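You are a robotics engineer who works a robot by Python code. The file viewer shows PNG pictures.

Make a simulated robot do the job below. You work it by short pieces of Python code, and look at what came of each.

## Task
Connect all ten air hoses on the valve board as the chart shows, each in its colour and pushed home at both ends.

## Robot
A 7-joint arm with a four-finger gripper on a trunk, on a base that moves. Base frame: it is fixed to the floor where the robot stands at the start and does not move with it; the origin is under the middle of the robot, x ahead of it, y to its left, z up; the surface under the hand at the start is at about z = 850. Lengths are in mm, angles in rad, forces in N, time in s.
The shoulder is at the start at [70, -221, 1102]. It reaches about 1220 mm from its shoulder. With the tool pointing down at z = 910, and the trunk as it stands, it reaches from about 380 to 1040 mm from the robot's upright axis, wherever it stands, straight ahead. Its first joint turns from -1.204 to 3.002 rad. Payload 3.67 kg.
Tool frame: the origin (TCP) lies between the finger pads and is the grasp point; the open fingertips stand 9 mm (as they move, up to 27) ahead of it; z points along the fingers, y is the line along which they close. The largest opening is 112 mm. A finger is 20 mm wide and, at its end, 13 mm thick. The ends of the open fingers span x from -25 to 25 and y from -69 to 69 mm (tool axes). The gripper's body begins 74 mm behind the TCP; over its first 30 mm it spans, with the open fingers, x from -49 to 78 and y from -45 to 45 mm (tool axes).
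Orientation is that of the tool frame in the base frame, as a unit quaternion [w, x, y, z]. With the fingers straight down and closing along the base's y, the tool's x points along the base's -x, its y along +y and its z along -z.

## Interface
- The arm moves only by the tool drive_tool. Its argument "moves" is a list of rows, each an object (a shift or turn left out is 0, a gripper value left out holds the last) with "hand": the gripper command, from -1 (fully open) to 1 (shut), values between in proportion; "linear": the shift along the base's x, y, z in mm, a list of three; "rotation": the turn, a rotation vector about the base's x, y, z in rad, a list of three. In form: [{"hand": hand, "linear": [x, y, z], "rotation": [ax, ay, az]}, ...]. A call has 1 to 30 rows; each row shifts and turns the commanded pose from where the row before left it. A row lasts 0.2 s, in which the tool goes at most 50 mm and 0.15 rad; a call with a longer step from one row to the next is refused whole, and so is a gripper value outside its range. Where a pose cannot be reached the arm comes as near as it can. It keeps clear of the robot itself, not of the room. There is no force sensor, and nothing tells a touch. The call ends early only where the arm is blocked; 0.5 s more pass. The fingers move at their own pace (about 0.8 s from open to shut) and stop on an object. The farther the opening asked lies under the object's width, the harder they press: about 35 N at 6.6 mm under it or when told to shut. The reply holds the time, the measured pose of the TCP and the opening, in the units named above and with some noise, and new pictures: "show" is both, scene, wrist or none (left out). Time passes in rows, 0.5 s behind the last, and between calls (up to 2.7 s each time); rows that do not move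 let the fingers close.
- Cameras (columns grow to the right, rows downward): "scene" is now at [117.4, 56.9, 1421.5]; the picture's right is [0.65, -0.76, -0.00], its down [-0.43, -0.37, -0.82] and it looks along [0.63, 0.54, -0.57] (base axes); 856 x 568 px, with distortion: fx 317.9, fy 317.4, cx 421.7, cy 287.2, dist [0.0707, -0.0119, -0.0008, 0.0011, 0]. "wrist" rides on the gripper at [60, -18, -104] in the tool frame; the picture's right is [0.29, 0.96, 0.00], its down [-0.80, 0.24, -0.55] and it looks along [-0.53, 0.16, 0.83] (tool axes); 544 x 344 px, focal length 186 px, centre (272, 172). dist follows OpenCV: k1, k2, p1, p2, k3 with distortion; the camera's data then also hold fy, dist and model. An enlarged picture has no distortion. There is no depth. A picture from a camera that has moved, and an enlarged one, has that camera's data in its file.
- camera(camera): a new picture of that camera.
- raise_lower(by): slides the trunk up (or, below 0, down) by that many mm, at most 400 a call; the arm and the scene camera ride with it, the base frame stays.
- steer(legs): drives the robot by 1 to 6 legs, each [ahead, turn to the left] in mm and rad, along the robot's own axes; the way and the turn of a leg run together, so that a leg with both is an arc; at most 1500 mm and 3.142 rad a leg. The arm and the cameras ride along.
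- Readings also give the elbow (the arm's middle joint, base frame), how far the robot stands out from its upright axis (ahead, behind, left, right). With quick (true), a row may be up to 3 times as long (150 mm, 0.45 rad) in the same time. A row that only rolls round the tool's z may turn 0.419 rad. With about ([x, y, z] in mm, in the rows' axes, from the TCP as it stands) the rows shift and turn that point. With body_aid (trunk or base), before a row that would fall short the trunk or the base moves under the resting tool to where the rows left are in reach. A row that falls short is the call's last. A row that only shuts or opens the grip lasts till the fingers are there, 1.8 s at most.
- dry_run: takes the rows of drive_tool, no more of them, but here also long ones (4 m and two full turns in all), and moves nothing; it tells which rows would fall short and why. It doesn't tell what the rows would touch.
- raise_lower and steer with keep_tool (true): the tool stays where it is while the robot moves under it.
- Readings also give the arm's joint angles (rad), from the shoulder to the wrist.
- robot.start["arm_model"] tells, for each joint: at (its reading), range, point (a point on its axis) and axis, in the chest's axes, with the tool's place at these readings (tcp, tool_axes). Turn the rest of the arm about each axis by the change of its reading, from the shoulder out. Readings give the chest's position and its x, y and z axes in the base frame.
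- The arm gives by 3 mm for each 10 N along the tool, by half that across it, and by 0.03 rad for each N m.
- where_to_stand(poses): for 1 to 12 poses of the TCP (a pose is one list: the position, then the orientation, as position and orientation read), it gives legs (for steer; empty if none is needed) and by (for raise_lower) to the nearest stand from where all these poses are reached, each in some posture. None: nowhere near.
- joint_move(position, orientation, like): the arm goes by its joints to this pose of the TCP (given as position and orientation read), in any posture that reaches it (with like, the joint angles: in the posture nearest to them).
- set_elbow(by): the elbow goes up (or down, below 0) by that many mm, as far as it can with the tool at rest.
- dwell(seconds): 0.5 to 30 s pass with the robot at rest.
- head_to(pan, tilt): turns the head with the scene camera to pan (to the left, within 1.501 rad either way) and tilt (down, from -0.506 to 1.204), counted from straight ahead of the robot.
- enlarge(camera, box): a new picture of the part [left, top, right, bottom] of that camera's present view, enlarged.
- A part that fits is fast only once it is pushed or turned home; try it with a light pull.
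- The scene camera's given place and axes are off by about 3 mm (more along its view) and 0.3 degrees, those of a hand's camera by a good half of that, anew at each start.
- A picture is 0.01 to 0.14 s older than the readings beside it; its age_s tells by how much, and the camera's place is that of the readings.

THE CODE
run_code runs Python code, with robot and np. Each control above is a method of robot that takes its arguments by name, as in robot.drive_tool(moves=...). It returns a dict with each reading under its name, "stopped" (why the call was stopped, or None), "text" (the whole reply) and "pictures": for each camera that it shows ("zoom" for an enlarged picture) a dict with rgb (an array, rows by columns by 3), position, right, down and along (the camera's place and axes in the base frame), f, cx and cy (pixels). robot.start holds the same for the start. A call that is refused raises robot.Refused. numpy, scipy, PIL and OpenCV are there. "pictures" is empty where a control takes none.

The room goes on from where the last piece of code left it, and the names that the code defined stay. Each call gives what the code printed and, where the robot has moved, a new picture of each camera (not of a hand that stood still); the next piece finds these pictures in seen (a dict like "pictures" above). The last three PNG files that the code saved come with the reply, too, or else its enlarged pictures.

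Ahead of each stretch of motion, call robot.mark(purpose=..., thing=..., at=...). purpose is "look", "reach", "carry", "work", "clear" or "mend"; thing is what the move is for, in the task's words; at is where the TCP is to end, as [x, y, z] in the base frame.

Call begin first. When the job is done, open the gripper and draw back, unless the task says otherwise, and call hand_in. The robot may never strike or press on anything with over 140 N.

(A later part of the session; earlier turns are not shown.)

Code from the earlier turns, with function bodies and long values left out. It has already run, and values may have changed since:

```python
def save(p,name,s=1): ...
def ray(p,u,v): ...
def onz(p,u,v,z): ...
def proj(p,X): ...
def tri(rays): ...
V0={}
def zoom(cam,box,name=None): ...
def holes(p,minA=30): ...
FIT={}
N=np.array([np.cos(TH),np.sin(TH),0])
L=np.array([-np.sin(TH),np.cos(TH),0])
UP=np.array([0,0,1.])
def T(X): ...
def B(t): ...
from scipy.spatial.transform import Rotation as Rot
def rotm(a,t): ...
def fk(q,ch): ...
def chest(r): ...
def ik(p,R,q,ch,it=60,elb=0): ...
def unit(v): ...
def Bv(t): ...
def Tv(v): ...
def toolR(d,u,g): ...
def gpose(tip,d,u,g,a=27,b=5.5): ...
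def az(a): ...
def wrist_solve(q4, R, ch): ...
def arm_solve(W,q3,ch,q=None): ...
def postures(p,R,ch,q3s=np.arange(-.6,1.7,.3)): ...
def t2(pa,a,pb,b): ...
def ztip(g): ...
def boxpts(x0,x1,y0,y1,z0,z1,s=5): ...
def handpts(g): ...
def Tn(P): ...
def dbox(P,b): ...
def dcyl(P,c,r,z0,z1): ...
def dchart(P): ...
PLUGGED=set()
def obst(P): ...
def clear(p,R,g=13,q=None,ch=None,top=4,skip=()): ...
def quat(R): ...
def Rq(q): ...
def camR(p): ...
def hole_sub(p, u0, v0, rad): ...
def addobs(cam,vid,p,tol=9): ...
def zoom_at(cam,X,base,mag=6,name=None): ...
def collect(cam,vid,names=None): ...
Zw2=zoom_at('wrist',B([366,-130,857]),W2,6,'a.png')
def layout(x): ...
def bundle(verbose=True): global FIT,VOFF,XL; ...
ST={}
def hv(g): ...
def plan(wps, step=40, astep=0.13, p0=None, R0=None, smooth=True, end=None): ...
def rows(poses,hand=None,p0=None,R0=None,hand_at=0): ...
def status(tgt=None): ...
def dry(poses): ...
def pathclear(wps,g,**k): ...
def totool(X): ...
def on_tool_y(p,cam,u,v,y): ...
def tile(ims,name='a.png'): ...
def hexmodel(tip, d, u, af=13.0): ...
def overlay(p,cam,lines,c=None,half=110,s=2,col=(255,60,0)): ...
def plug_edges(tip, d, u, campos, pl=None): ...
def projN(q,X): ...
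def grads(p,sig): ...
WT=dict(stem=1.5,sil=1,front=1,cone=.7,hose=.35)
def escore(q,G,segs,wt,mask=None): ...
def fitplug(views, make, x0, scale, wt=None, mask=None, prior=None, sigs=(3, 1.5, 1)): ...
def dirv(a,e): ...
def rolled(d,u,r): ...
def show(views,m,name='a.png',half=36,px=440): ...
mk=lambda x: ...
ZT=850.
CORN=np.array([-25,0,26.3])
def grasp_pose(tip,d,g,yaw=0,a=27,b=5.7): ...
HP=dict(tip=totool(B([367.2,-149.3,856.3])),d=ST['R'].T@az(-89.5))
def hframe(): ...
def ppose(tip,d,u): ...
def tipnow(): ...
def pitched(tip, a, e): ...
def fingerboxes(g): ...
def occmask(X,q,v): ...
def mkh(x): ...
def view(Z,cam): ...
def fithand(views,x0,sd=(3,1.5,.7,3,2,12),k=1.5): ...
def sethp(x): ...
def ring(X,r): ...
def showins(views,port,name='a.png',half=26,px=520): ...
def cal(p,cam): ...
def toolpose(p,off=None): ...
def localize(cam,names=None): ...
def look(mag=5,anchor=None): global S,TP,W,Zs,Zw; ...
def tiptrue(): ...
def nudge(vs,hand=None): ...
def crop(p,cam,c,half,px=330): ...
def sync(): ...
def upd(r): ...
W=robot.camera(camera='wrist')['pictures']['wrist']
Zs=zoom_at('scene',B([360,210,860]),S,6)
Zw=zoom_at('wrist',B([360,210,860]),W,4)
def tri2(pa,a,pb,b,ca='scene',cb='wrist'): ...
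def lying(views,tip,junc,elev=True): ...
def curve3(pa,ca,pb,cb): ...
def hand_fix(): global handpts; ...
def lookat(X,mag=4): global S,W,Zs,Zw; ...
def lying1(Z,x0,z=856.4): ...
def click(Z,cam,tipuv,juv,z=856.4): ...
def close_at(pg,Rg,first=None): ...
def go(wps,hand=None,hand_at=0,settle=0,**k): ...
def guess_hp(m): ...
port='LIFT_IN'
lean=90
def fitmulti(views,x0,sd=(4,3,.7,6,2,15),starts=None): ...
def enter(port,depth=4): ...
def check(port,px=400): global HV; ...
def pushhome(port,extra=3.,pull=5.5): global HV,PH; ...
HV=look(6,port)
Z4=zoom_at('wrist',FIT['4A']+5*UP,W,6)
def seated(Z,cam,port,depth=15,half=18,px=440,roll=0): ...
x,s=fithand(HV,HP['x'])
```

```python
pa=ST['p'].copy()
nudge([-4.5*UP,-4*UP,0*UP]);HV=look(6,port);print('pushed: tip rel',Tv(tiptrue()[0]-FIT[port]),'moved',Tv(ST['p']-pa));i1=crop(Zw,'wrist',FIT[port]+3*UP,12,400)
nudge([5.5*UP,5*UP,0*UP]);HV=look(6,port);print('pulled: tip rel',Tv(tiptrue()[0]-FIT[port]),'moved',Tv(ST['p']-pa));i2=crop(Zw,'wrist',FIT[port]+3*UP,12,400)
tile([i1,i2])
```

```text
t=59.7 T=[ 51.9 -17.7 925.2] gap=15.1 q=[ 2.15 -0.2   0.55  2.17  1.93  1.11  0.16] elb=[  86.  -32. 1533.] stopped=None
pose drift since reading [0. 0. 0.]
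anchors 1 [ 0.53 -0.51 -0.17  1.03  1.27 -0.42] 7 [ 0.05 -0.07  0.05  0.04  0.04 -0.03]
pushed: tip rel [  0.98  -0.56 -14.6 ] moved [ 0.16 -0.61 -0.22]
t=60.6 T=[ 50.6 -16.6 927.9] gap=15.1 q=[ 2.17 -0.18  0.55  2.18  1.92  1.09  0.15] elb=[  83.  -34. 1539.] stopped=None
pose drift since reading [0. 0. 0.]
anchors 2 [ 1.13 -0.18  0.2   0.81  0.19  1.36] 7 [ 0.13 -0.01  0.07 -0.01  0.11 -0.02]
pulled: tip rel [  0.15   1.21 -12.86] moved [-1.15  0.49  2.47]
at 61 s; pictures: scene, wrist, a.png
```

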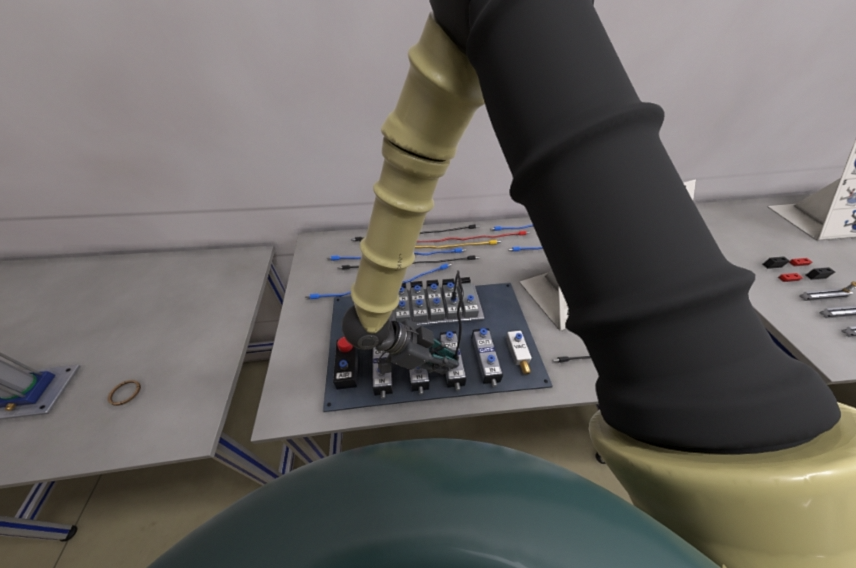

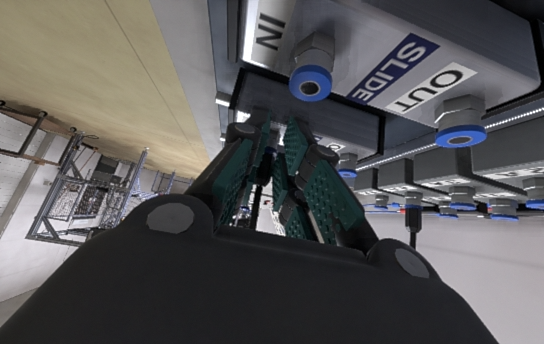

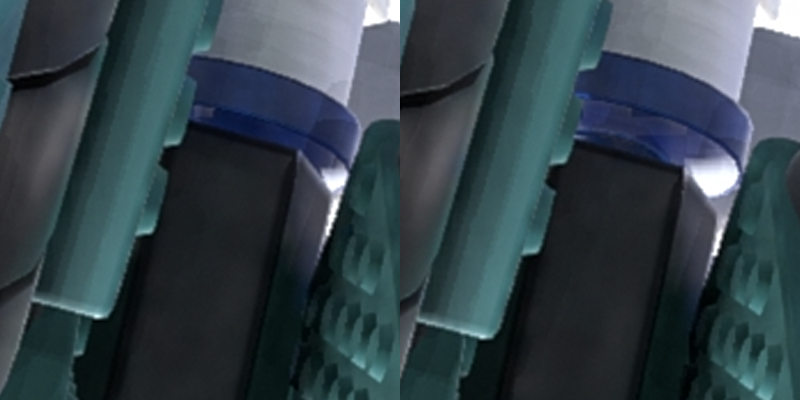

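```python
robot.mark(purpose='mend',thing='black hose into LIFT IN',at=(ST['p']+3*UP).tolist())
r=robot.drive_tool(moves=[{'hand':hv(23)}]);upd(r)
tip_in=FIT[port]-13*UP
pn,Rn=gpose(tip_in,-UP,az(lean),34,a=29.5,b=5);print(clear(pn-2*UP,Rn,15),Tv(pn-ST['p']))
r=go([(pn,Rn,5)],settle=1,astep=.09)
sethp([29.5,5,0,34,0,0]);HV=look(5,port);print('tip rel if as planned',Tv(tiptrue()[0]-FIT[port]))
tile([crop(Zs,'scene',FIT[port]+8*UP,25,440),crop(Zw,'wrist',FIT[port]+8*UP,22,440)])
```

```text
[(5.7, 'A', 'LIFT_IN'), (9.5, 'Bf', 'cyl'), (12.4, 'Bf', 'LIFT_IN'), (19.5, 'A', 'cyl')] [-1.28 -2.06  5.55]
t=63.0 T=[ 49.6 -19.6 935.1] gap=23.0 q=[ 2.2  -0.09  0.56  2.24  1.85  0.98  0.17] elb=[  80.  -85. 1558.] stopped=None err=[-2.22 -0.54 -0.47] rot=[ 0.   -0.04  0.07]
pose drift since reading [0. 0. 0.]
anchors 5 [ 0.81 -0.54 -0.87 -1.52  0.48  1.81] 8 [-0.1   0.01 -0.12 -0.03 -0.07 -0.03]
tip rel if as planned [ -1.47   0.53 -13.56]
at 63 s; pictures: scene, wrist, a.png
```

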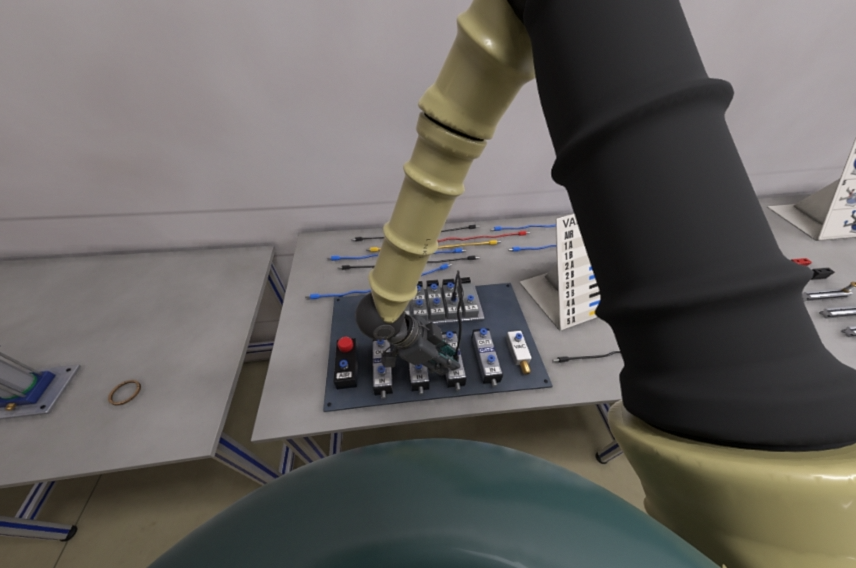

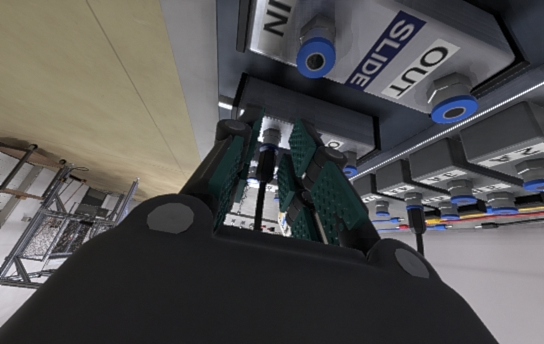

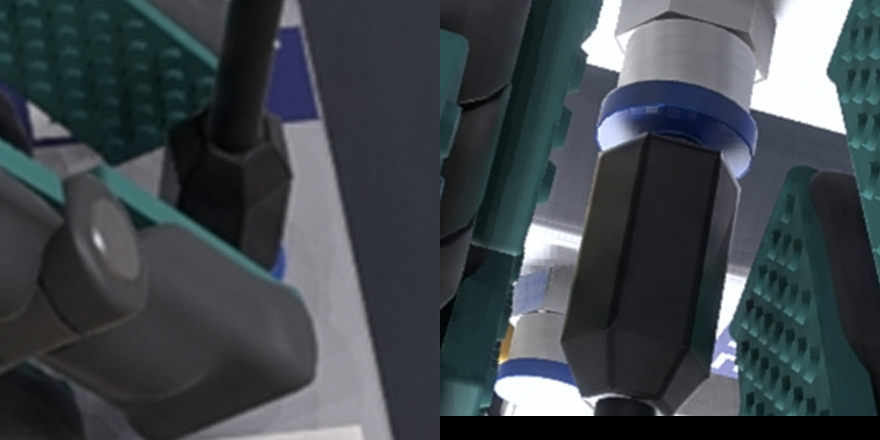

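```python
r=robot.drive_tool(moves=[{'linear':(1.5*N-.5*L).tolist(),'hand':1},{'hand':1}]);upd(r);status();pa=ST['p'].copy()
nudge([-3*UP,-3*UP,0*UP]);HV=look(6,port);print('pushed: tip rel',Tv(tiptrue()[0]-FIT[port]),'moved',Tv(ST['p']-pa));i1=crop(Zw,'wrist',FIT[port]+3*UP,12,400)
tile([i1,crop(Zs,'scene',FIT[port]+8*UP,25,400)])
```

```text
t=63.5 T=[ 51.4 -18.4 935.8] gap=15.3 q=[ 2.2  -0.09  0.56  2.24  1.86  0.98  0.16] elb=[  79.  -86. 1561.] stopped=None
t=64.3 T=[ 50.9 -20.1 931.9] gap=15.3 q=[ 2.2  -0.1   0.56  2.24  1.86  0.98  0.17] elb=[  80.  -80. 1555.] stopped=None
pose drift since reading [0. 0. 0.]
anchors 5 [ 0.93 -0.28 -1.23 -0.57  2.07 -0.51] 8 [ 0.03 -0.03 -0.08 -0.01  0.04  0.01]
pushed: tip rel [  0.03   0.04 -16.16] moved [-0.52 -1.71 -3.9 ]
at 64 s; pictures: scene, wrist, a.png
```

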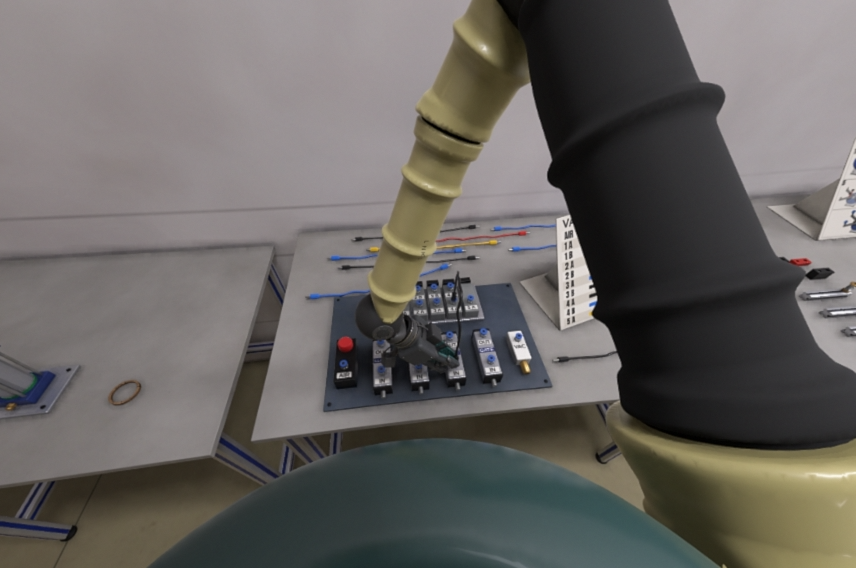

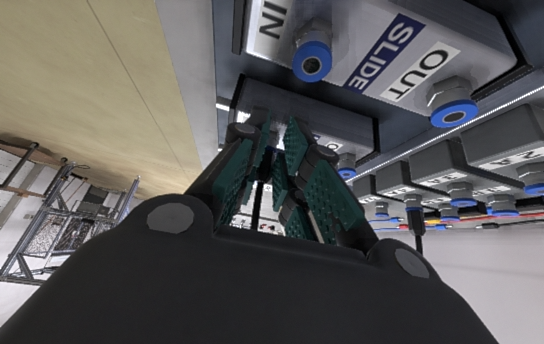

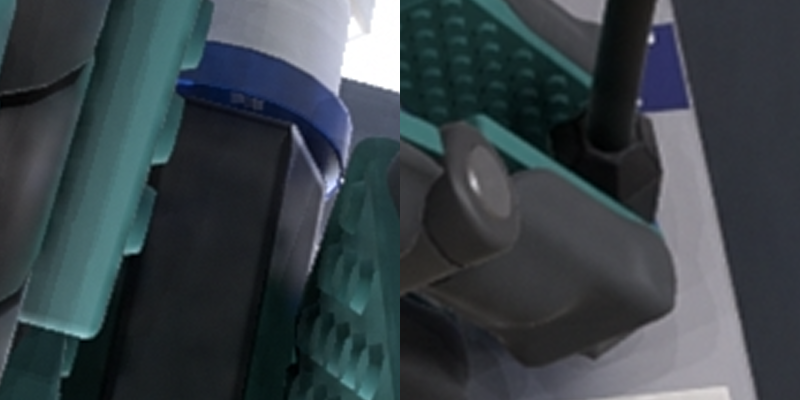

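```python
pa=ST['p'].copy();za=tiptrue()[0]
nudge([3*UP,3*UP,0*UP]);HV=look(6,port);print('pulled: tip moved',Tv(tiptrue()[0]-za),'moved',Tv(ST['p']-pa));i2=crop(Zw,'wrist',FIT[port]+3*UP,12,400)
tile([i1,i2])
```

```text
t=64.9 T=[ 51.3 -19.2 933.1] gap=15.3 q=[ 2.2  -0.08  0.56  2.24  1.85  0.97  0.17] elb=[  83.  -87. 1558.] stopped=None
pose drift since reading [0. 0. 0.]
anchors 5 [ 0.49 -0.73  0.13 -2.19  0.64  0.65] 8 [ 0.04  0.   -0.07 -0.04  0.06  0.03]
pulled: tip moved [-0.11  0.26 -0.08] moved [0.38 0.84 1.15]
at 65 s; pictures: scene, wrist, a.png
```

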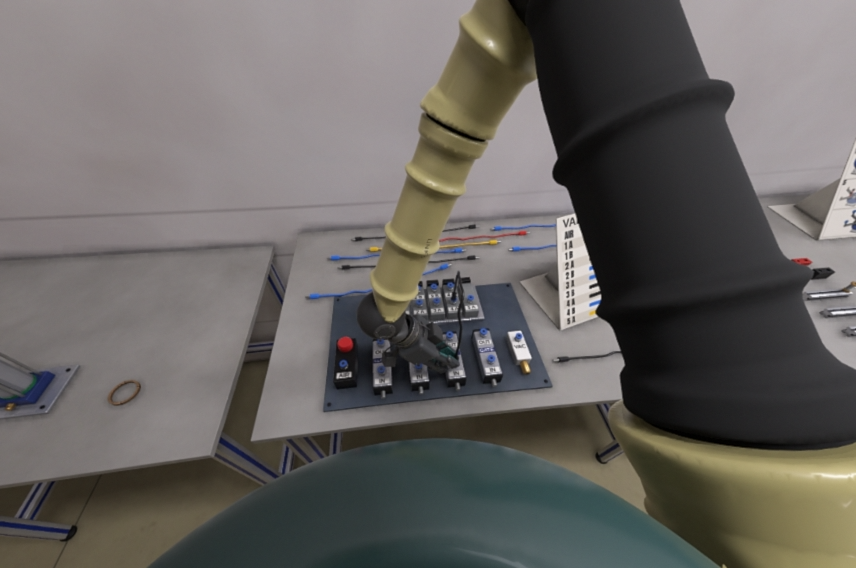

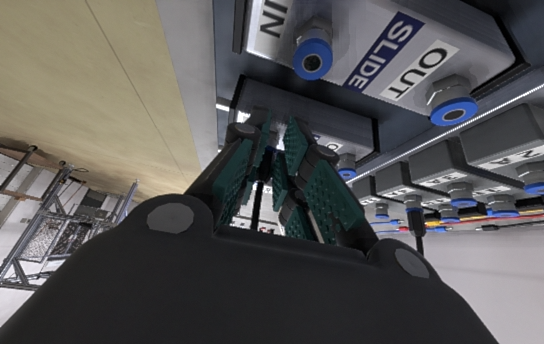

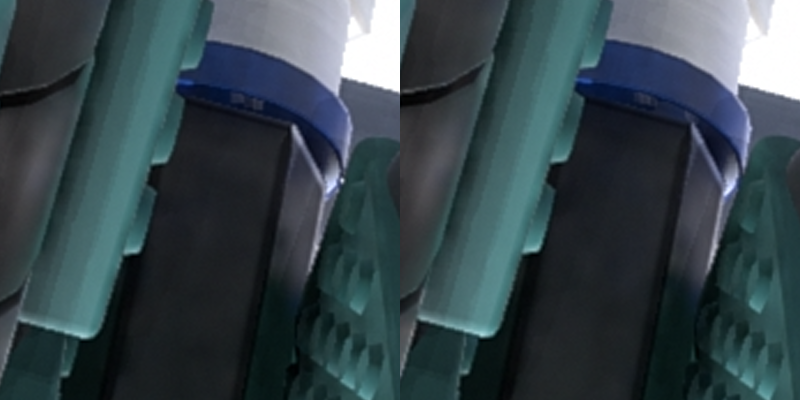

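```python
PLUGGED.add('LIFT_IN');DONE=[('4A','LIFT_IN')]
def archpts():
    out=[]
    for a,b in DONE:
        A,Bq=FIT[a]+27*UP,FIT[b]+27*UP;s=np.linalg.norm((A-Bq)[:2]);h=max(0,(380-1.571*s)/2)
        for t in np.linspace(0,np.pi,14):out.append(A+(Bq-A)*(1-np.cos(t))/2+UP*(h+s/2*np.sin(t)*(1 if h>0 else .8)))
        for t in np.linspace(0,1,4):out+=[A+UP*h*t,Bq+UP*h*t]
    return np.array(out)
def archclear(p,R,g=32,q=None):
    A=archpts();H=np.vstack([v[::5] for v in handpts(g).values()])@R.T+p
    d=np.linalg.norm(H[:,None]-A[None],axis=2).min();d=min(d,np.linalg.norm(A-(p-221.5*R[:,2]),axis=1).min()-50)
    if q is not None:
        P=fk(q,ST['ch'])[2];s=np.linspace(0,1,12)[:,None];F=P[5]*(1-s)+P[3]*s;d=min(d,(np.linalg.norm(F[:,None]-A[None],axis=2)-50-25*s).min())
    return round(float(d))
def hop(p,R,q3s=(.2,.3,.45,.6,.8),run=True,pick=None):
    c=[x for x in postures(p,R,ST['ch'],q3s) if x[1]>.12 and x[0][4]>.5]
    c.sort(key=lambda x:np.abs(x[0]-ST['q']).max()+.8*abs(x[0][2]-(.35 if pick is None else pick))-min(x[1],.3));qq=c[0][0]
    path=[ST['q']+(qq-ST['q'])*s for s in np.linspace(0,1,11)];F=[fk(q,ST['ch']) for q in path]
    cl=min(clear(f[0],f[1],ST['gap'],q,ST['ch'],top=1)[0] for f,q in zip(F,path));ac=[archclear(f[0],f[1],ST['gap'],q) for f,q in zip(F,path)]
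    print('hop to',qq,'clear',cl,'arch',ac,[T(f[0]).round().tolist() for f in F[::2]])
    if run and cl[0]>30 and min(ac[1:])>10:
        r=robot.joint_move(position=p.tolist(),orientation=quat(R),like=qq.tolist());upd(r);status((p,R));return True
    return False
def release(lean,gap=21,up=120,out=50,side=None,thing='hose'):
    u=az(lean);side=0*UP if side is None else side
    robot.mark(purpose='clear',thing=thing,at=(ST['p']+up*UP+out*u+side).tolist())
    n=int(np.ceil(np.linalg.norm((up-39)*UP+(out-26)*u+side)/46))
    r=robot.drive_tool(moves=[{'hand':hv(gap)},{'linear':(14*UP+8*u).tolist()},{'linear':(25*UP+18*u).tolist(),'hand':hv(30)}]+[{'linear':(((up-39)*UP+(out-26)*u+side)/n).tolist()}]*n);upd(r);status()
release(90,up=150,out=90,side=40*N,thing='black hose at LIFT IN')
S=robot.camera(camera='scene')['pictures']['scene'];Zs=zoom_at('scene',B([415,-92,856]),S,6)
vs=[(Zs,'scene'),(V0['b'],'scene'),(Zw2,'wrist')]
x,s=fitplug(vs,lambda x:(B(x[:3]),dirv(x[3],0),UP),[422,-111.5,856,-72],[1,1,1,3],sigs=(2,1.3,.9));print(x,s);show(vs,(B(x[:3]),az(x[3]),UP),px=250,half=28)
xl=[x[0],x[1],x[3]]
pg,Rg=grasp_pose(B([x[0],x[1],856.5]),az(x[3]),22,0,a=27,b=5.3);print(clear(pg,Rg,30))
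pa,Ra=pitched(B([x[0],x[1]+30,1020]),x[3],25)
pa,Ra=gpose(B([x[0]+10,x[1]+20,1010]),az(x[3]),UP,42)
hop(pa,Ra,run=False)
```

```text
t=67.0 T=[  91.5   70.5 1082.7] gap=29.6 q=[ 2.38 -0.03  0.8   2.1   2.15  1.24 -0.08] elb=[  21. -108. 1634.] stopped=None
[ 421.85 -111.06  855.24  -71.15] 209.80662132082642
[(0.9, 'A', 'table'), (1.3, 'body', 'sol'), (6.8, 'wrist', 'sol'), (14.1, 'body', 'valves')]
hop to [ 2.19 -0.17  0.3   1.55  1.93  1.1   2.4 ] clear (73.8, 'A', '2B') arch [92, 88, 83, 76, 68, 62, 65, 79, 103, 126, 154] [[91.0, 71.0, 1083.0], [159.0, 58.0, 1062.0], [227.0, 36.0, 1046.0], [294.0, 7.0, 1036.0], [359.0, -27.0, 1034.0], [422.0, -63.0, 1041.0]]
at 67 s; pictures: scene, wrist, a.png
```

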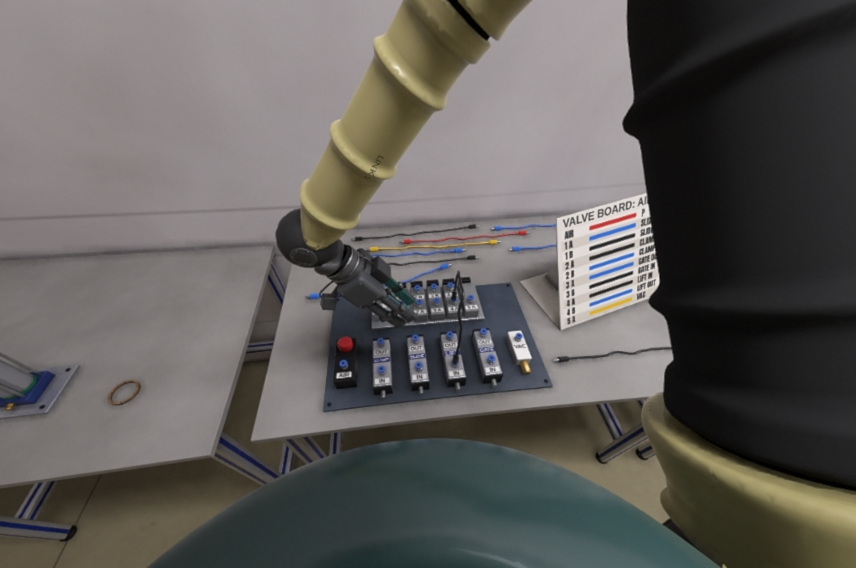

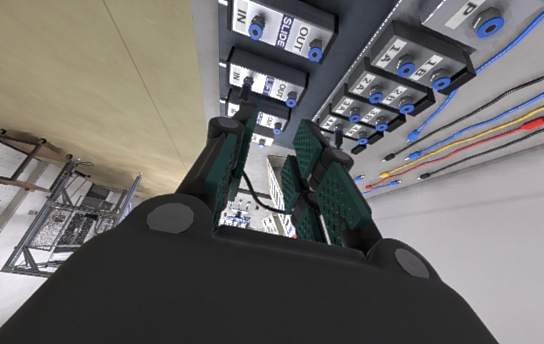

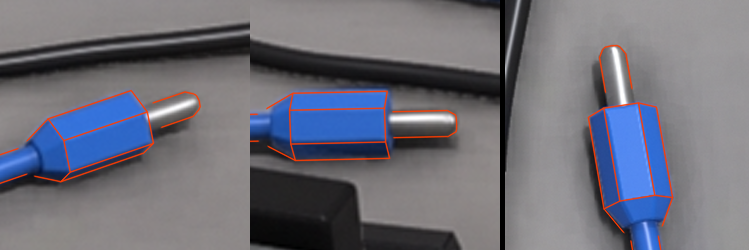

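```python
def obst(P):
    o={'table':dbox(P,[-45,640,-800,400,800,ZT]),'board':dbox(P,[-5,328,-274,256,800,ZT+6]),'manif':dbox(P,[194,316,-160,140,800,ZT+21]),
       'valves':dbox(P,[201,303,-143,136,800,ZT+49]),'sol':dbox(P,[302,315,-141,78,800,ZT+60]),'chart':dchart(P),'foot':dbox(P,[150,440,-770,-302,800,ZT+4]),
       'air':dbox(P,[35,155,179,231,800,ZT+46]),'button':dcyl(P,(128,203),19,850,ZT+67),'vac':dbox(P,[40,130,-239,-201,800,ZT+36])}
    o['cyl']=np.min([dbox(P,[19,143,l-22,l+22,800,ZT+42]) for l in(120,35,-50,-134.8)],0)
    for k,X in FIT.items():
        t=T(X);o[k]=dcyl(P,t,8.8,850,t[2]+(28 if k in PLUGGED else 0))
    return o
G1=25;yaw=-6
pg,Rg=grasp_pose(B([xl[0],xl[1],856.5]),az(xl[2]),G1,yaw,a=28,b=5.3);print(clear(pg,Rg,30),clear(*gpose(FIT['4B']-15*UP,-UP,az(-10),G1,28,4),15))
robot.mark(purpose='reach',thing='blue hose',at=pg.tolist())
pa,Ra=gpose(B([xl[0]+5,xl[1]+15,990]),az(xl[2]+yaw),UP,42)
if hop(pa,Ra):
    wps=[(pg+60*UP,Rg@Rot.from_euler('y',-4,degrees=True).as_matrix()),(pg+16*UP,Rg,22)]
    t=dry(plan(wps));print(t)
    if 'every row' in t: r=go(wps,settle=1)
def remeasure(xl,px=330):
    global Zw,W
    W=robot.camera(camera='wrist')['pictures']['wrist'];Zw=zoom_at('wrist',B([xl[0],xl[1],856.4])-20*az(xl[2]),W,4)
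    x,m=lying1(Zw,xl);show([(Zw,'wrist')],m,'a.png',px=px);c=ST['p']+ST['R']@CORN
    print('ahead %.1f side %.1f corner z %.1f'%((m[0]-c)@az(x[2]),totool(m[0]-27*az(x[2]))[1],c[2]));return x,m
x,m=remeasure(xl)
```

```text
[(0.9, 'A', 'table'), (16.9, 'knuck', 'table'), (18.4, 'body', 'sol'), (26.3, 'wrist', 'sol')] [(1.6, 'Bf', 'sol'), (7.5, 'A', '4B'), (14.8, 'A', 'sol'), (15.6, 'Bf', '4B')]
hop to [ 2.14 -0.17  0.3   1.5   1.98  1.16  2.44] clear (64.5, 'A', '2B') arch [92, 88, 84, 77, 69, 62, 63, 77, 99, 124, 152] [[91.0, 71.0, 1083.0], [160.0, 58.0, 1060.0], [228.0, 36.0, 1041.0], [294.0, 5.0, 1026.0], [359.0, -30.0, 1019.0], [420.0, -67.0, 1021.0]]
t=71.3 T=[ 421.3  -67.4 1021.7] gap=29.6 q=[ 2.14 -0.16  0.3   1.5   1.97  1.16  2.44] elb=[  95.  -53. 1524.] stopped=None err=[ 1.06 -0.41  0.98] rot=[-0.12 -0.13  0.17]
every row is in reach
t=72.8 T=[409.2 -69.6 901. ] gap=29.6 q=[ 1.86 -0.22  0.29  1.38  1.71  1.4   2.66] elb=[ 144.  -30. 1391.] stopped=None err=[-0.69  2.07 -0.01] rot=[-0.07  0.    0.16]
lying [ 423.51 -111.01  -70.68    3.81] 58.8
ahead 30.6 side -1.7 corner z 867.2
at 73 s; pictures: scene, wrist, a.png
```

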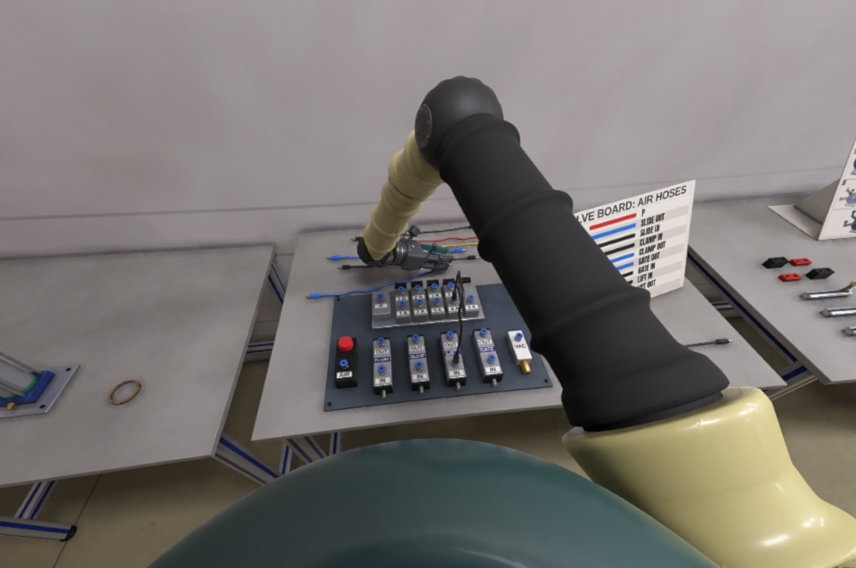

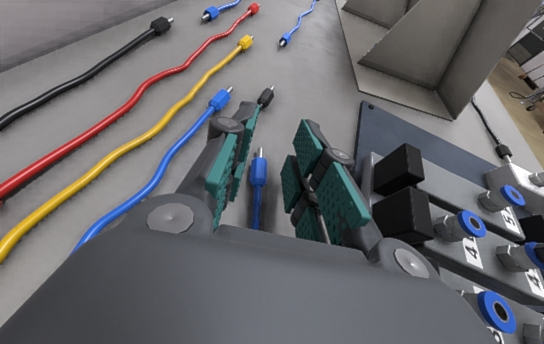

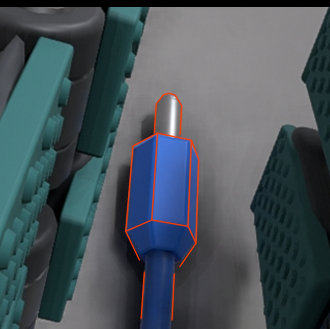

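```python
def grab(m,g,yaw=0,a=28,b=5.5):
    pg,Rg=grasp_pose(m[0],m[1],g,yaw,a=a,b=b)
    go([(pg,Rg,8)],settle=1);c=ST['p']+ST['R']@CORN;e=pg-ST['p'];print('corner z %.1f'%c[2])
    mv=[{'linear':(e*.8).tolist(),'hand':hv(22)}] if (np.linalg.norm(e)>1.2 or e[2]<-.7) else []
    r=robot.drive_tool(moves=mv+[{'hand':1}]);upd(r);status((pg,Rg));print('corner z %.1f'%(ST['p']+ST['R']@CORN)[2])
    x0=guess_hp(m);x0[1]-=1;sethp(x0);return x0
x0=grab(m,23,-6,a=28.5)
HV=look(5);xh=fitmulti(HV,x0);sethp(xh);show(HV,mkh(xh),px=330,half=28)
port='4B'
for a in(-60,-45,-30,-15,0,15,30,45,60):print(a,clear(*ppose(FIT[port]-15*UP,-UP,az(a)),15,top=2))
```

```text
t=73.7 T=[410.2 -69.9 885. ] gap=29.6 q=[ 1.83 -0.22  0.28  1.34  1.7   1.42  2.66] elb=[ 144.  -26. 1373.] stopped=None err=[-0.55  0.15  0.79] rot=[ 0.33  0.22 -0.49]
corner z 851.6
t=75.1 T=[409.7 -70.3 884.3] gap=15.2 q=[ 1.82 -0.23  0.27  1.34  1.7   1.42  2.67] elb=[ 144.  -22. 1369.] stopped=None err=[-1.03 -0.26  0.08] rot=[-0.13 -0.04 -0.38]
corner z 851.0
pose drift since reading [0. 0. 0.]
  fit [27.75  3.64 -0.11 17.15  0.33 -1.1 ] 56.1
  fit [28.52  2.72 -0.04 16.46  0.45  1.07] 53.2
  fit [29.58  2.65  0.31 17.18 -0.02 -0.58] 50.3
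  fit [29.78  1.89 -0.04 23.22  0.6   0.81] 48.6
-60 [(7.3, 'Bf', 'sol'), (9.3, 'A', '4B')]
-45 [(7.1, 'Bf', 'sol'), (9.3, 'A', '4B')]
-30 [(7.1, 'Bf', 'sol'), (9.3, 'A', '4B')]
-15 [(7.2, 'Bf', 'sol'), (9.3, 'A', '4B')]
0 [(9.2, 'Bf', 'sol'), (9.3, 'A', '4B')]
15 [(7.5, 'Bf', 'sol'), (9.3, 'A', '4B')]
30 [(7.3, 'Bf', 'sol'), (9.3, 'A', '4B')]
45 [(3.5, 'Bf', '3B'), (7.2, 'Bf', 'sol')]
60 [(-1.9, 'Bf', '3B'), (7.1, 'Bf', 'sol')]
at 75 s; pictures: scene, wrist, a.png
```

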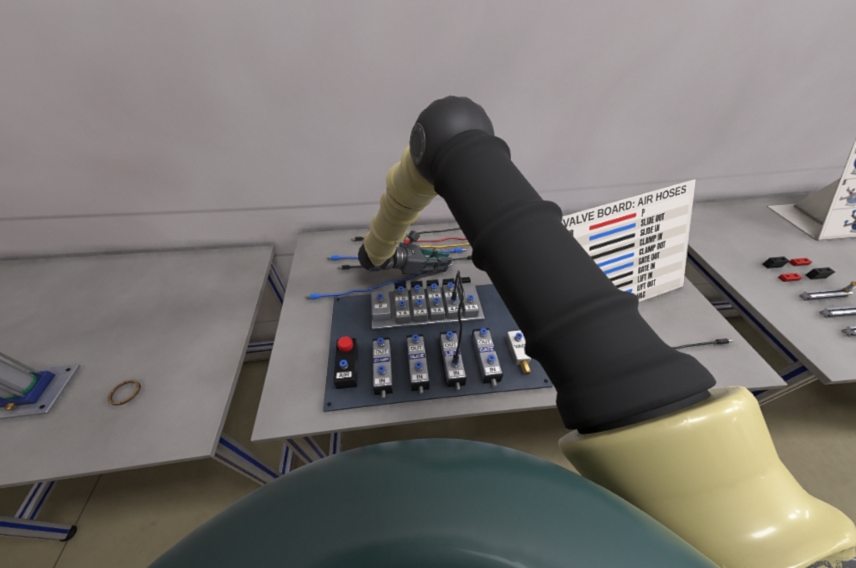

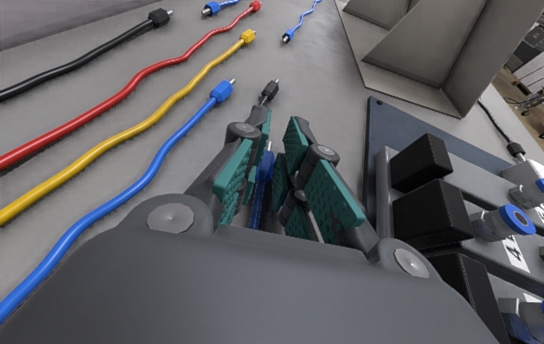

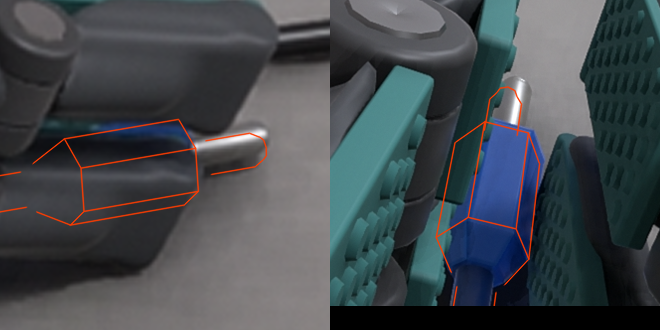

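```python
sethp(x0);lean=-20
robot.mark(purpose='carry',thing='blue hose to 4B',at=ppose(FIT[port]-15*UP,-UP,az(lean))[0].tolist())
wps=[(ST['p']+30*UP+8*N,ST['R'],25),pitched(B([480,-40,960]),-72,15),pitched(B([530,20,1105]),-60,45),pitched(B([400,-50,1020]),-35,80),ppose(FIT[port]+45*UP+25*N,-UP,az(lean)),ppose(FIT[port]+12*UP,-UP,az(lean))+(18,)]
print(pathclear(wps[1:],15),len(plan(wps)));t=dry(plan(wps));print(t)
def hover_fit(port,x0,px=440):
    global HV,xh
    HV=look(5,port);xh=fitmulti(HV,x0,sd=(4,3,1,6,3,15));sethp(xh);print('tip rel',Tv(tiptrue()[0]-FIT[port]),Tv(tiptrue()[1]));show(HV,mkh(xh),px=px,half=30)
if 'every row' in t:
    r=go(wps,settle=1);hover_fit(port,x0)
```

```text
(12.4, 'A', 'table') 20
every row is in reach
t=79.7 T=[307.7 -91.7 973.2] gap=15.2 q=[1.86 0.6  0.94 1.6  2.21 1.28 1.05] elb=[  75. -418. 1382.] stopped=None err=[ 1.48 -3.69 -0.79] rot=[ 0.11  0.55 -0.14]
pose drift since reading [0. 0. 0.]
anchors 7 [-0.81 -1.05  0.39  0.48 -0.25 -0.87] 7 [ 0.06 -0.08  0.01  0.06  0.05  0.  ]
  fit [28.02  4.41 -0.16 23.36  2.74  0.53] 101.9
  fit [28.21  4.36  0.08 23.22  2.15  6.33] 99.0
  fit [29.28  2.4   0.17 27.78  1.83  3.49] 91.5
  fit [30.4   6.98  0.19 21.72  0.94  1.4 ] 82.7
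tip rel [ 1.33 -3.78 10.71] [-0.02 -0.05 -1.  ]
at 80 s; pictures: scene, wrist, a.png
```

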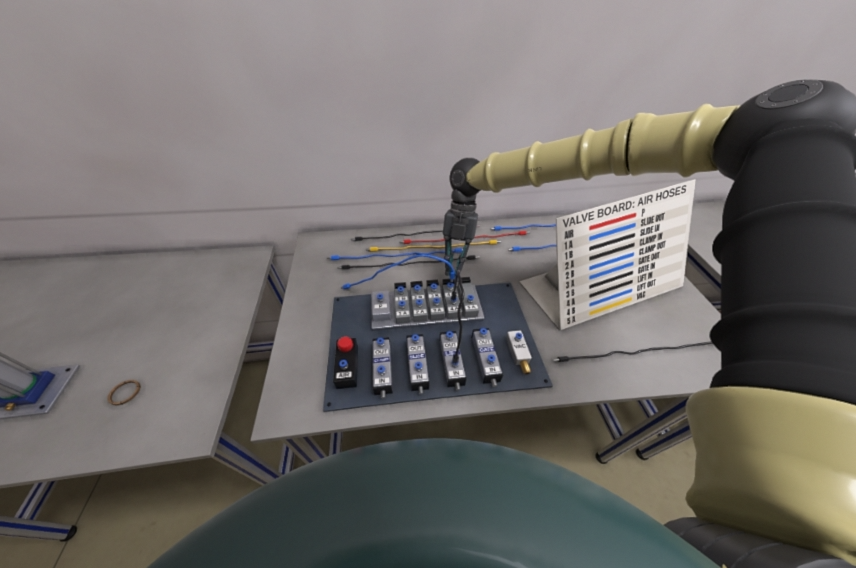

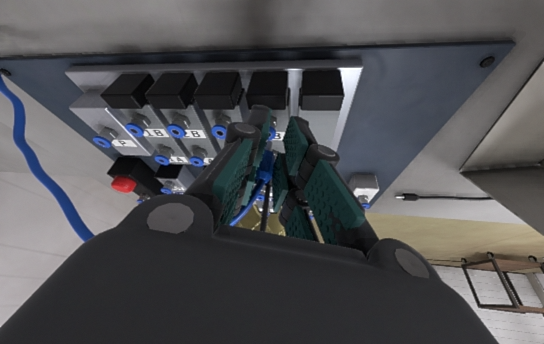

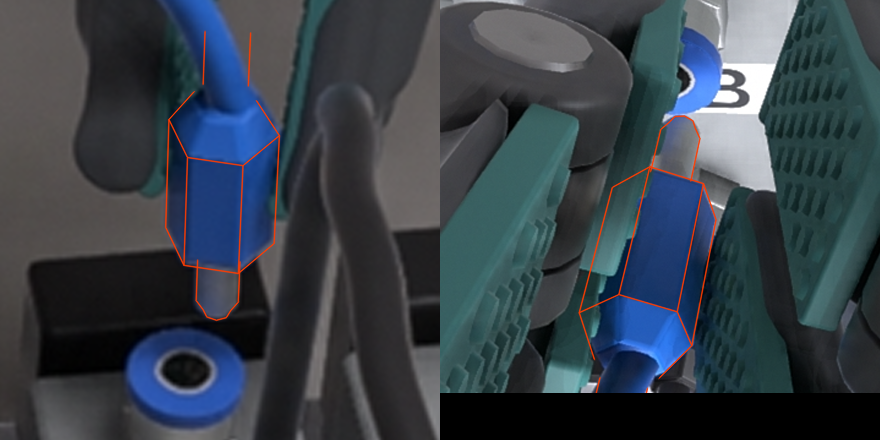

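```python
_look=look
import io,contextlib
def look(mag=5,anchor=None):
    with contextlib.redirect_stdout(io.StringIO()): return _look(mag,anchor)
def quiet(f,*a,**k):
    with contextlib.redirect_stdout(io.StringIO()): return f(*a,**k)
def enter(port,depth=4):
    tip,d=tiptrue();rv=np.cross(d,-UP)
    if np.linalg.norm(rv)<np.radians(1.3):rv=rv*0
    Rc=Rot.from_rotvec(rv).as_matrix();pnew=tip+Rc@(TP[0]-tip);e=FIT[port]-tip;h=-e[2];h1=max(0,min(4,h-7))
    print('clear',clear(pnew+e-15*UP,Rc@TP[1],ST['gap'],top=3))
    n=max(1,int(np.ceil((h-h1+depth)/4.5)))
    rw=[{'linear':(pnew-TP[0]+e*[1,1,0]-h1*UP).tolist(),'rotation':rv.tolist()}]+[{'linear':(-(h-h1+depth)/n*UP).tolist()}]*n
    r=robot.drive_tool(moves=rw);upd(r)
    if r['stopped']:print(r['stopped'])
def insert(port,thing,extra=3.,pull=3.5):
    global HV
    robot.mark(purpose='work',thing=thing,at=(TP[0]+FIT[port]-15*UP-tiptrue()[0]).tolist())
    enter(port);HV=look(5,port);rel=Tv(tiptrue()[0]-FIT[port]);x,s=fitplug(HV[1:],mkh,HP['x'],[1,1,.6,3,2,6],mask=occmask,prior=lambda x:2*(((x-HP['x'])/[2,1,1,3,3,10])**2).sum(),sigs=(2,1.1),wt=dict(WT,hose=0,stem=.3))
    print('entered: tip rel',rel,'slip',x-HP['x'])
    if rel[2]>-2.2 or np.hypot(*rel[:2])>1.6 or abs(x[0]-HP['x'][0])>1.8:
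        showins(HV,port);return False
    return home(port,extra,pull)
def home(port,extra=3.,pull=3.5):
    global HV
    z0=(tiptrue()[0]-FIT[port])[2];cmd=15+z0+extra;n=int(np.ceil(cmd/5))
    quiet(nudge,[-cmd/n*UP]*n+[0*UP]);HV=look(6,port);za=tiptrue()[0]-FIT[port];over=cmd-(z0-za[2]);print('pushed: tip rel',Tv(za),'over %.1f'%over)
    ims=[crop(Zs,'scene',FIT[port]+5*UP,20,300),crop(Zw,'wrist',FIT[port]+3*UP,12,300)]
    up=np.clip(over,0,8)+pull;quiet(nudge,[up/2*UP]*2+[0*UP]);HV=look(6,port);zb=tiptrue()[0]-FIT[port];print('pulled %.1f: tip rel'%up,Tv(zb),'rose %.2f'%(zb-za)[2])
    ims+=[crop(Zs,'scene',FIT[port]+5*UP,20,300),crop(Zw,'wrist',FIT[port]+3*UP,12,300)];tile(ims);return (zb-za)[2]<.8
print(insert(port,'blue hose into 4B'))
```

```text
clear [(1.4, 'Bf', 'sol'), (7.4, 'A', '4B'), (14.7, 'Bf', 'valves')]
entered: tip rel [ 1.83 -0.41 -0.76] slip [-0.33  0.1   0.01 -0.72  0.22 -0.3 ]
False
at 81 s; pictures: scene, wrist, a.png
```

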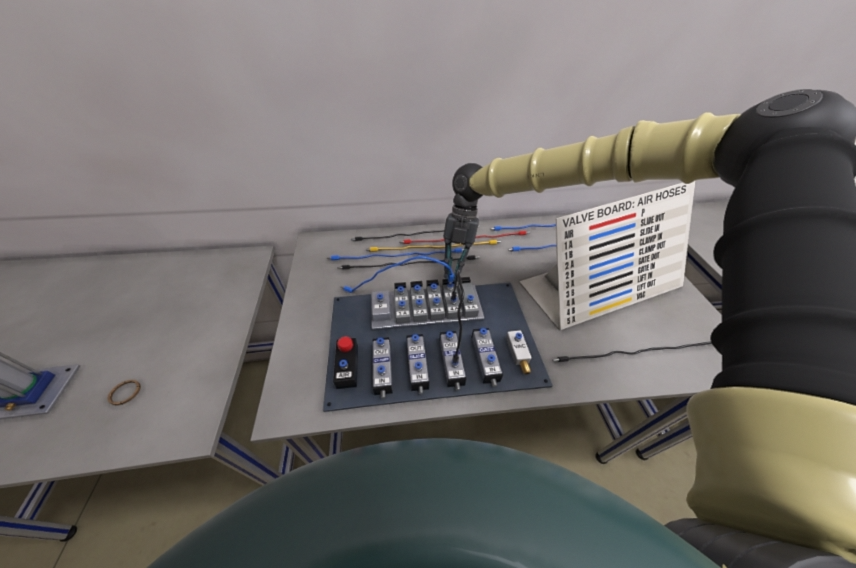

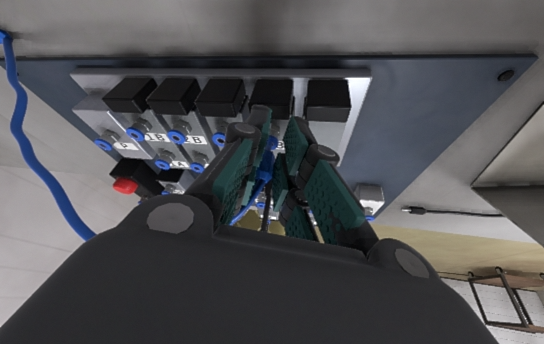

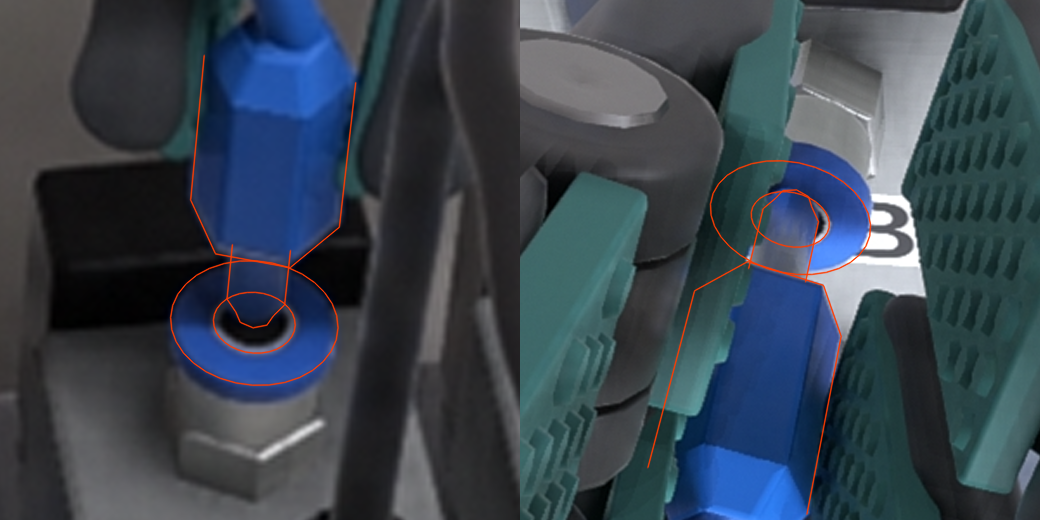

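```python
e=FIT[port]-tiptrue()[0]
quiet(nudge,[3.5*UP+e*[.5,.5,0],e*[.6,.6,0],-2*UP,-2.5*UP]);HV=look(5,port);rel=Tv(tiptrue()[0]-FIT[port]);print(rel)
if rel[2]<-2.5 and np.hypot(*rel[:2])<1.5: print(home(port))
else: showins(HV,port)
```

```text
[-0.15 -0.33 -3.55]
pushed: tip rel [ -0.44  -0.01 -14.67] over 3.3
pulled 6.8: tip rel [ -0.28  -0.16 -14.9 ] rose -0.24
True
at 84 s; pictures: scene, wrist, a.png
```

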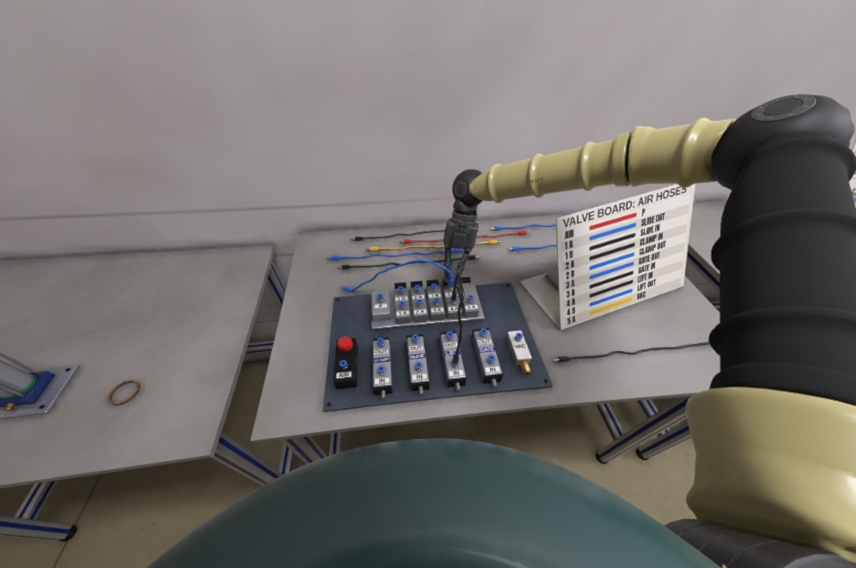

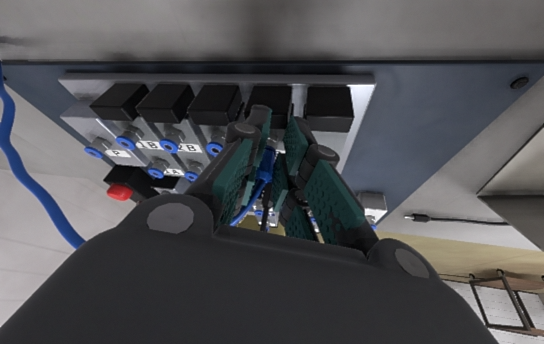

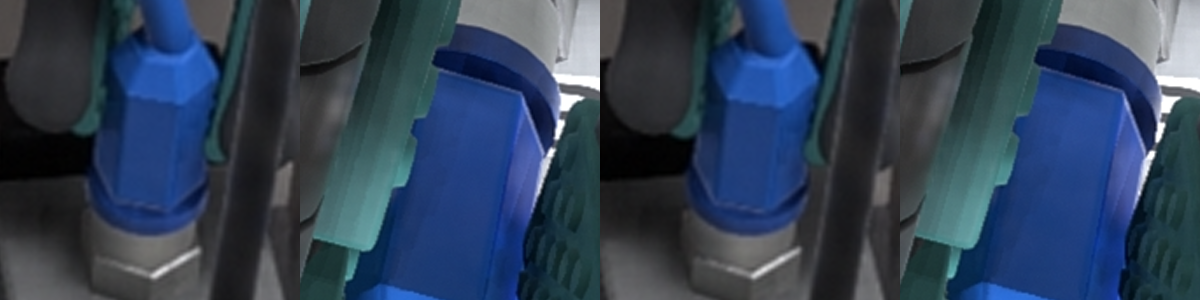

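```python
PLUGGED.add(port)
release(lean,up=150,out=60,side=40*L,thing='blue hose at 4B')
S=robot.camera(camera='scene')['pictures']['scene'];W=robot.camera(camera='wrist')['pictures']['wrist']
Xg=onz(cal(S,'scene'),346,289,857)
Zs=zoom_at('scene',Xg,S,6);Zw=zoom_at('wrist',Xg,W,4);tile([Zw['rgb'],Zs['rgb'][110:454,200:700]])
Za=zoom('scene',[320,230,490,343],'b.png')
```

```text
t=87.0 T=[ 359.   -67.6 1097.3] gap=29.5 q=[1.95 0.56 1.01 1.47 2.32 1.43 1.01] elb=[  74. -398. 1429.] stopped=None
at 87 s; pictures: scene, wrist, a.png, b.png
```

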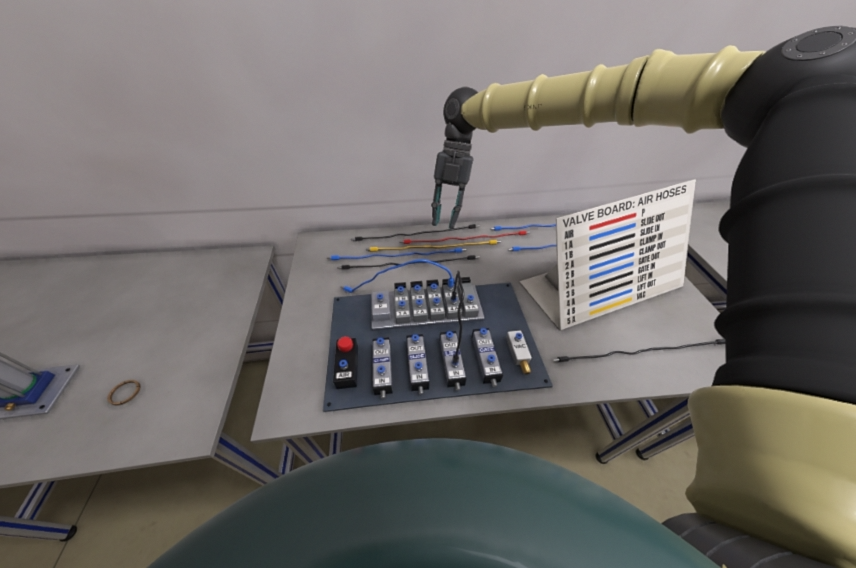

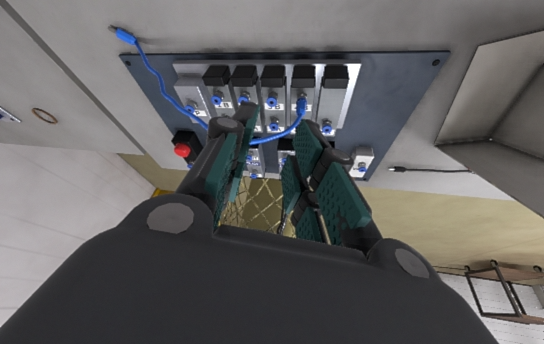

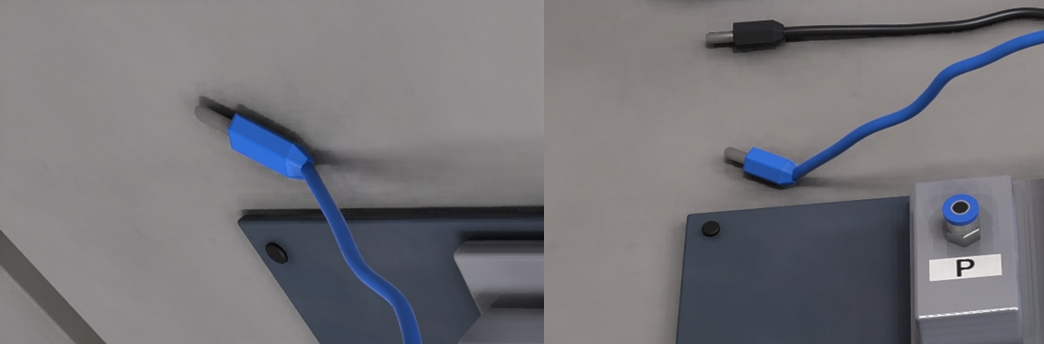

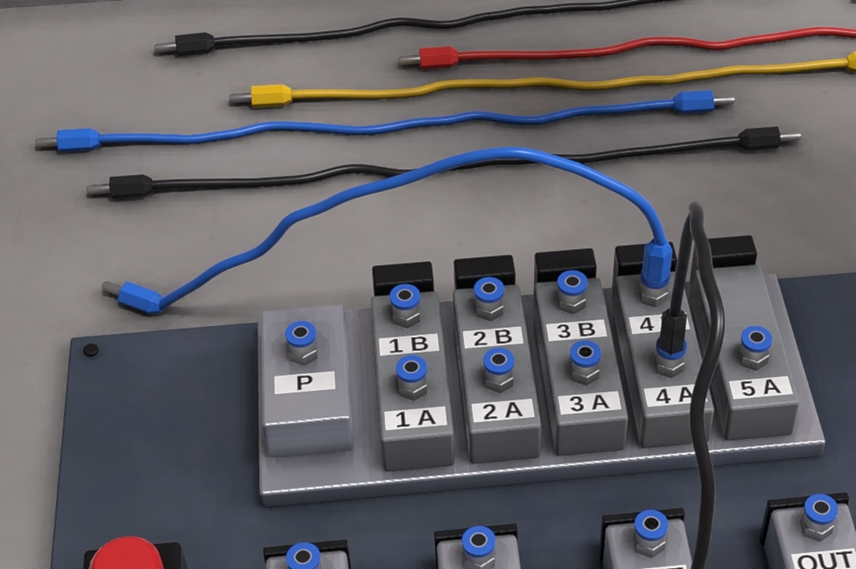

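```python
def free_fit(suv,wuv=None):
    # suv: (tip, junction) in the tiled scene half; wuv the same in the wrist half
    (a,b)=[(u-544+200,v+110) for u,v in suv]
    if wuv:
        tipX,e1=tri2(Zs,a,Zw,wuv[0]);jX,e2=tri2(Zs,b,Zw,wuv[1]);vs=[(Zs,'scene'),(Zw,'wrist')];print(T(tipX),e1,T(jX),e2)
    else:
        q=cal(Zs,'scene');tipX,jX=onz(q,*a,856.4),onz(q,*b,856.4);vs=[(Zs,'scene')]
    xf,mf=lying(vs,tipX,jX);show(vs,mf,'b.png',px=250,half=30);return xf
xf=free_fit([(724,151),(797,177)],[(194,107),(306,168)])
xl=[xf[0],xf[1],xf[3]];G2=40
def approach2(xl,g,yaw,thing,pick=.35):
    d=az(xl[2]);pg,Rg=grasp_pose(B([xl[0],xl[1],856.5]),d,g,yaw,a=29,b=5.3);print(clear(pg,Rg,30))
    robot.mark(purpose='reach',thing=thing,at=pg.tolist())
    if hop(pg+160*UP+40*d,Rg,pick=pick):
        wps=[(pg+60*UP+22*d,Rg),(pg+14*UP+3*d,Rg,20)]
        t=dry(plan(wps));print(t)
        if 'every row' in t: go(wps,settle=1);return True
if approach2(xl,G2,4,'free end of blue hose from 4B'): x,m=remeasure(xl)
```

```text
[364.33 238.13 854.34] 0.2 [342.5  201.63 855.51] 1.0
plug [363.26 236.99 855.39  59.49  -0.5    0.25] 139.3
[(-4.3, 'A', 'board'), (0.8, 'A', 'table'), (4.3, 'body', 'P'), (11.8, 'body', 'valves')]
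hop to [ 2.15  0.1   0.6   1.76  1.89 -0.16  0.29] clear (124.5, 'A', '4B') arch [109, 123, 145, 173, 188, 193, 199, 191, 183, 176, 170] [[359.0, -66.0, 1098.0], [388.0, 1.0, 1066.0], [409.0, 66.0, 1048.0], [415.0, 130.0, 1040.0], [401.0, 191.0, 1041.0], [367.0, 243.0, 1047.0]]
t=90.5 T=[ 368.8  241.5 1047.4] gap=29.5 q=[ 2.15  0.08  0.58  1.76  1.88 -0.18  0.31] elb=[  94. -175. 1541.] stopped=None err=[ 1.75 -1.35  0.11] rot=[ 0.17 -0.07  0.1 ]
every row is in reach
t=92.1 T=[347.  211.2 902.6] gap=29.5 q=[ 2.02 -0.05  0.38  1.75  2.1  -0.44  0.1 ] elb=[ 127. -112. 1471.] stopped=None err=[-1.28  0.27  1.3 ] rot=[-0.23  0.12  0.1 ]
lying [364.34 236.88  59.2   21.68] 29.2
ahead 27.0 side 2.1 corner z 866.5
at 92 s; pictures: scene, wrist, b.png, a.png
```

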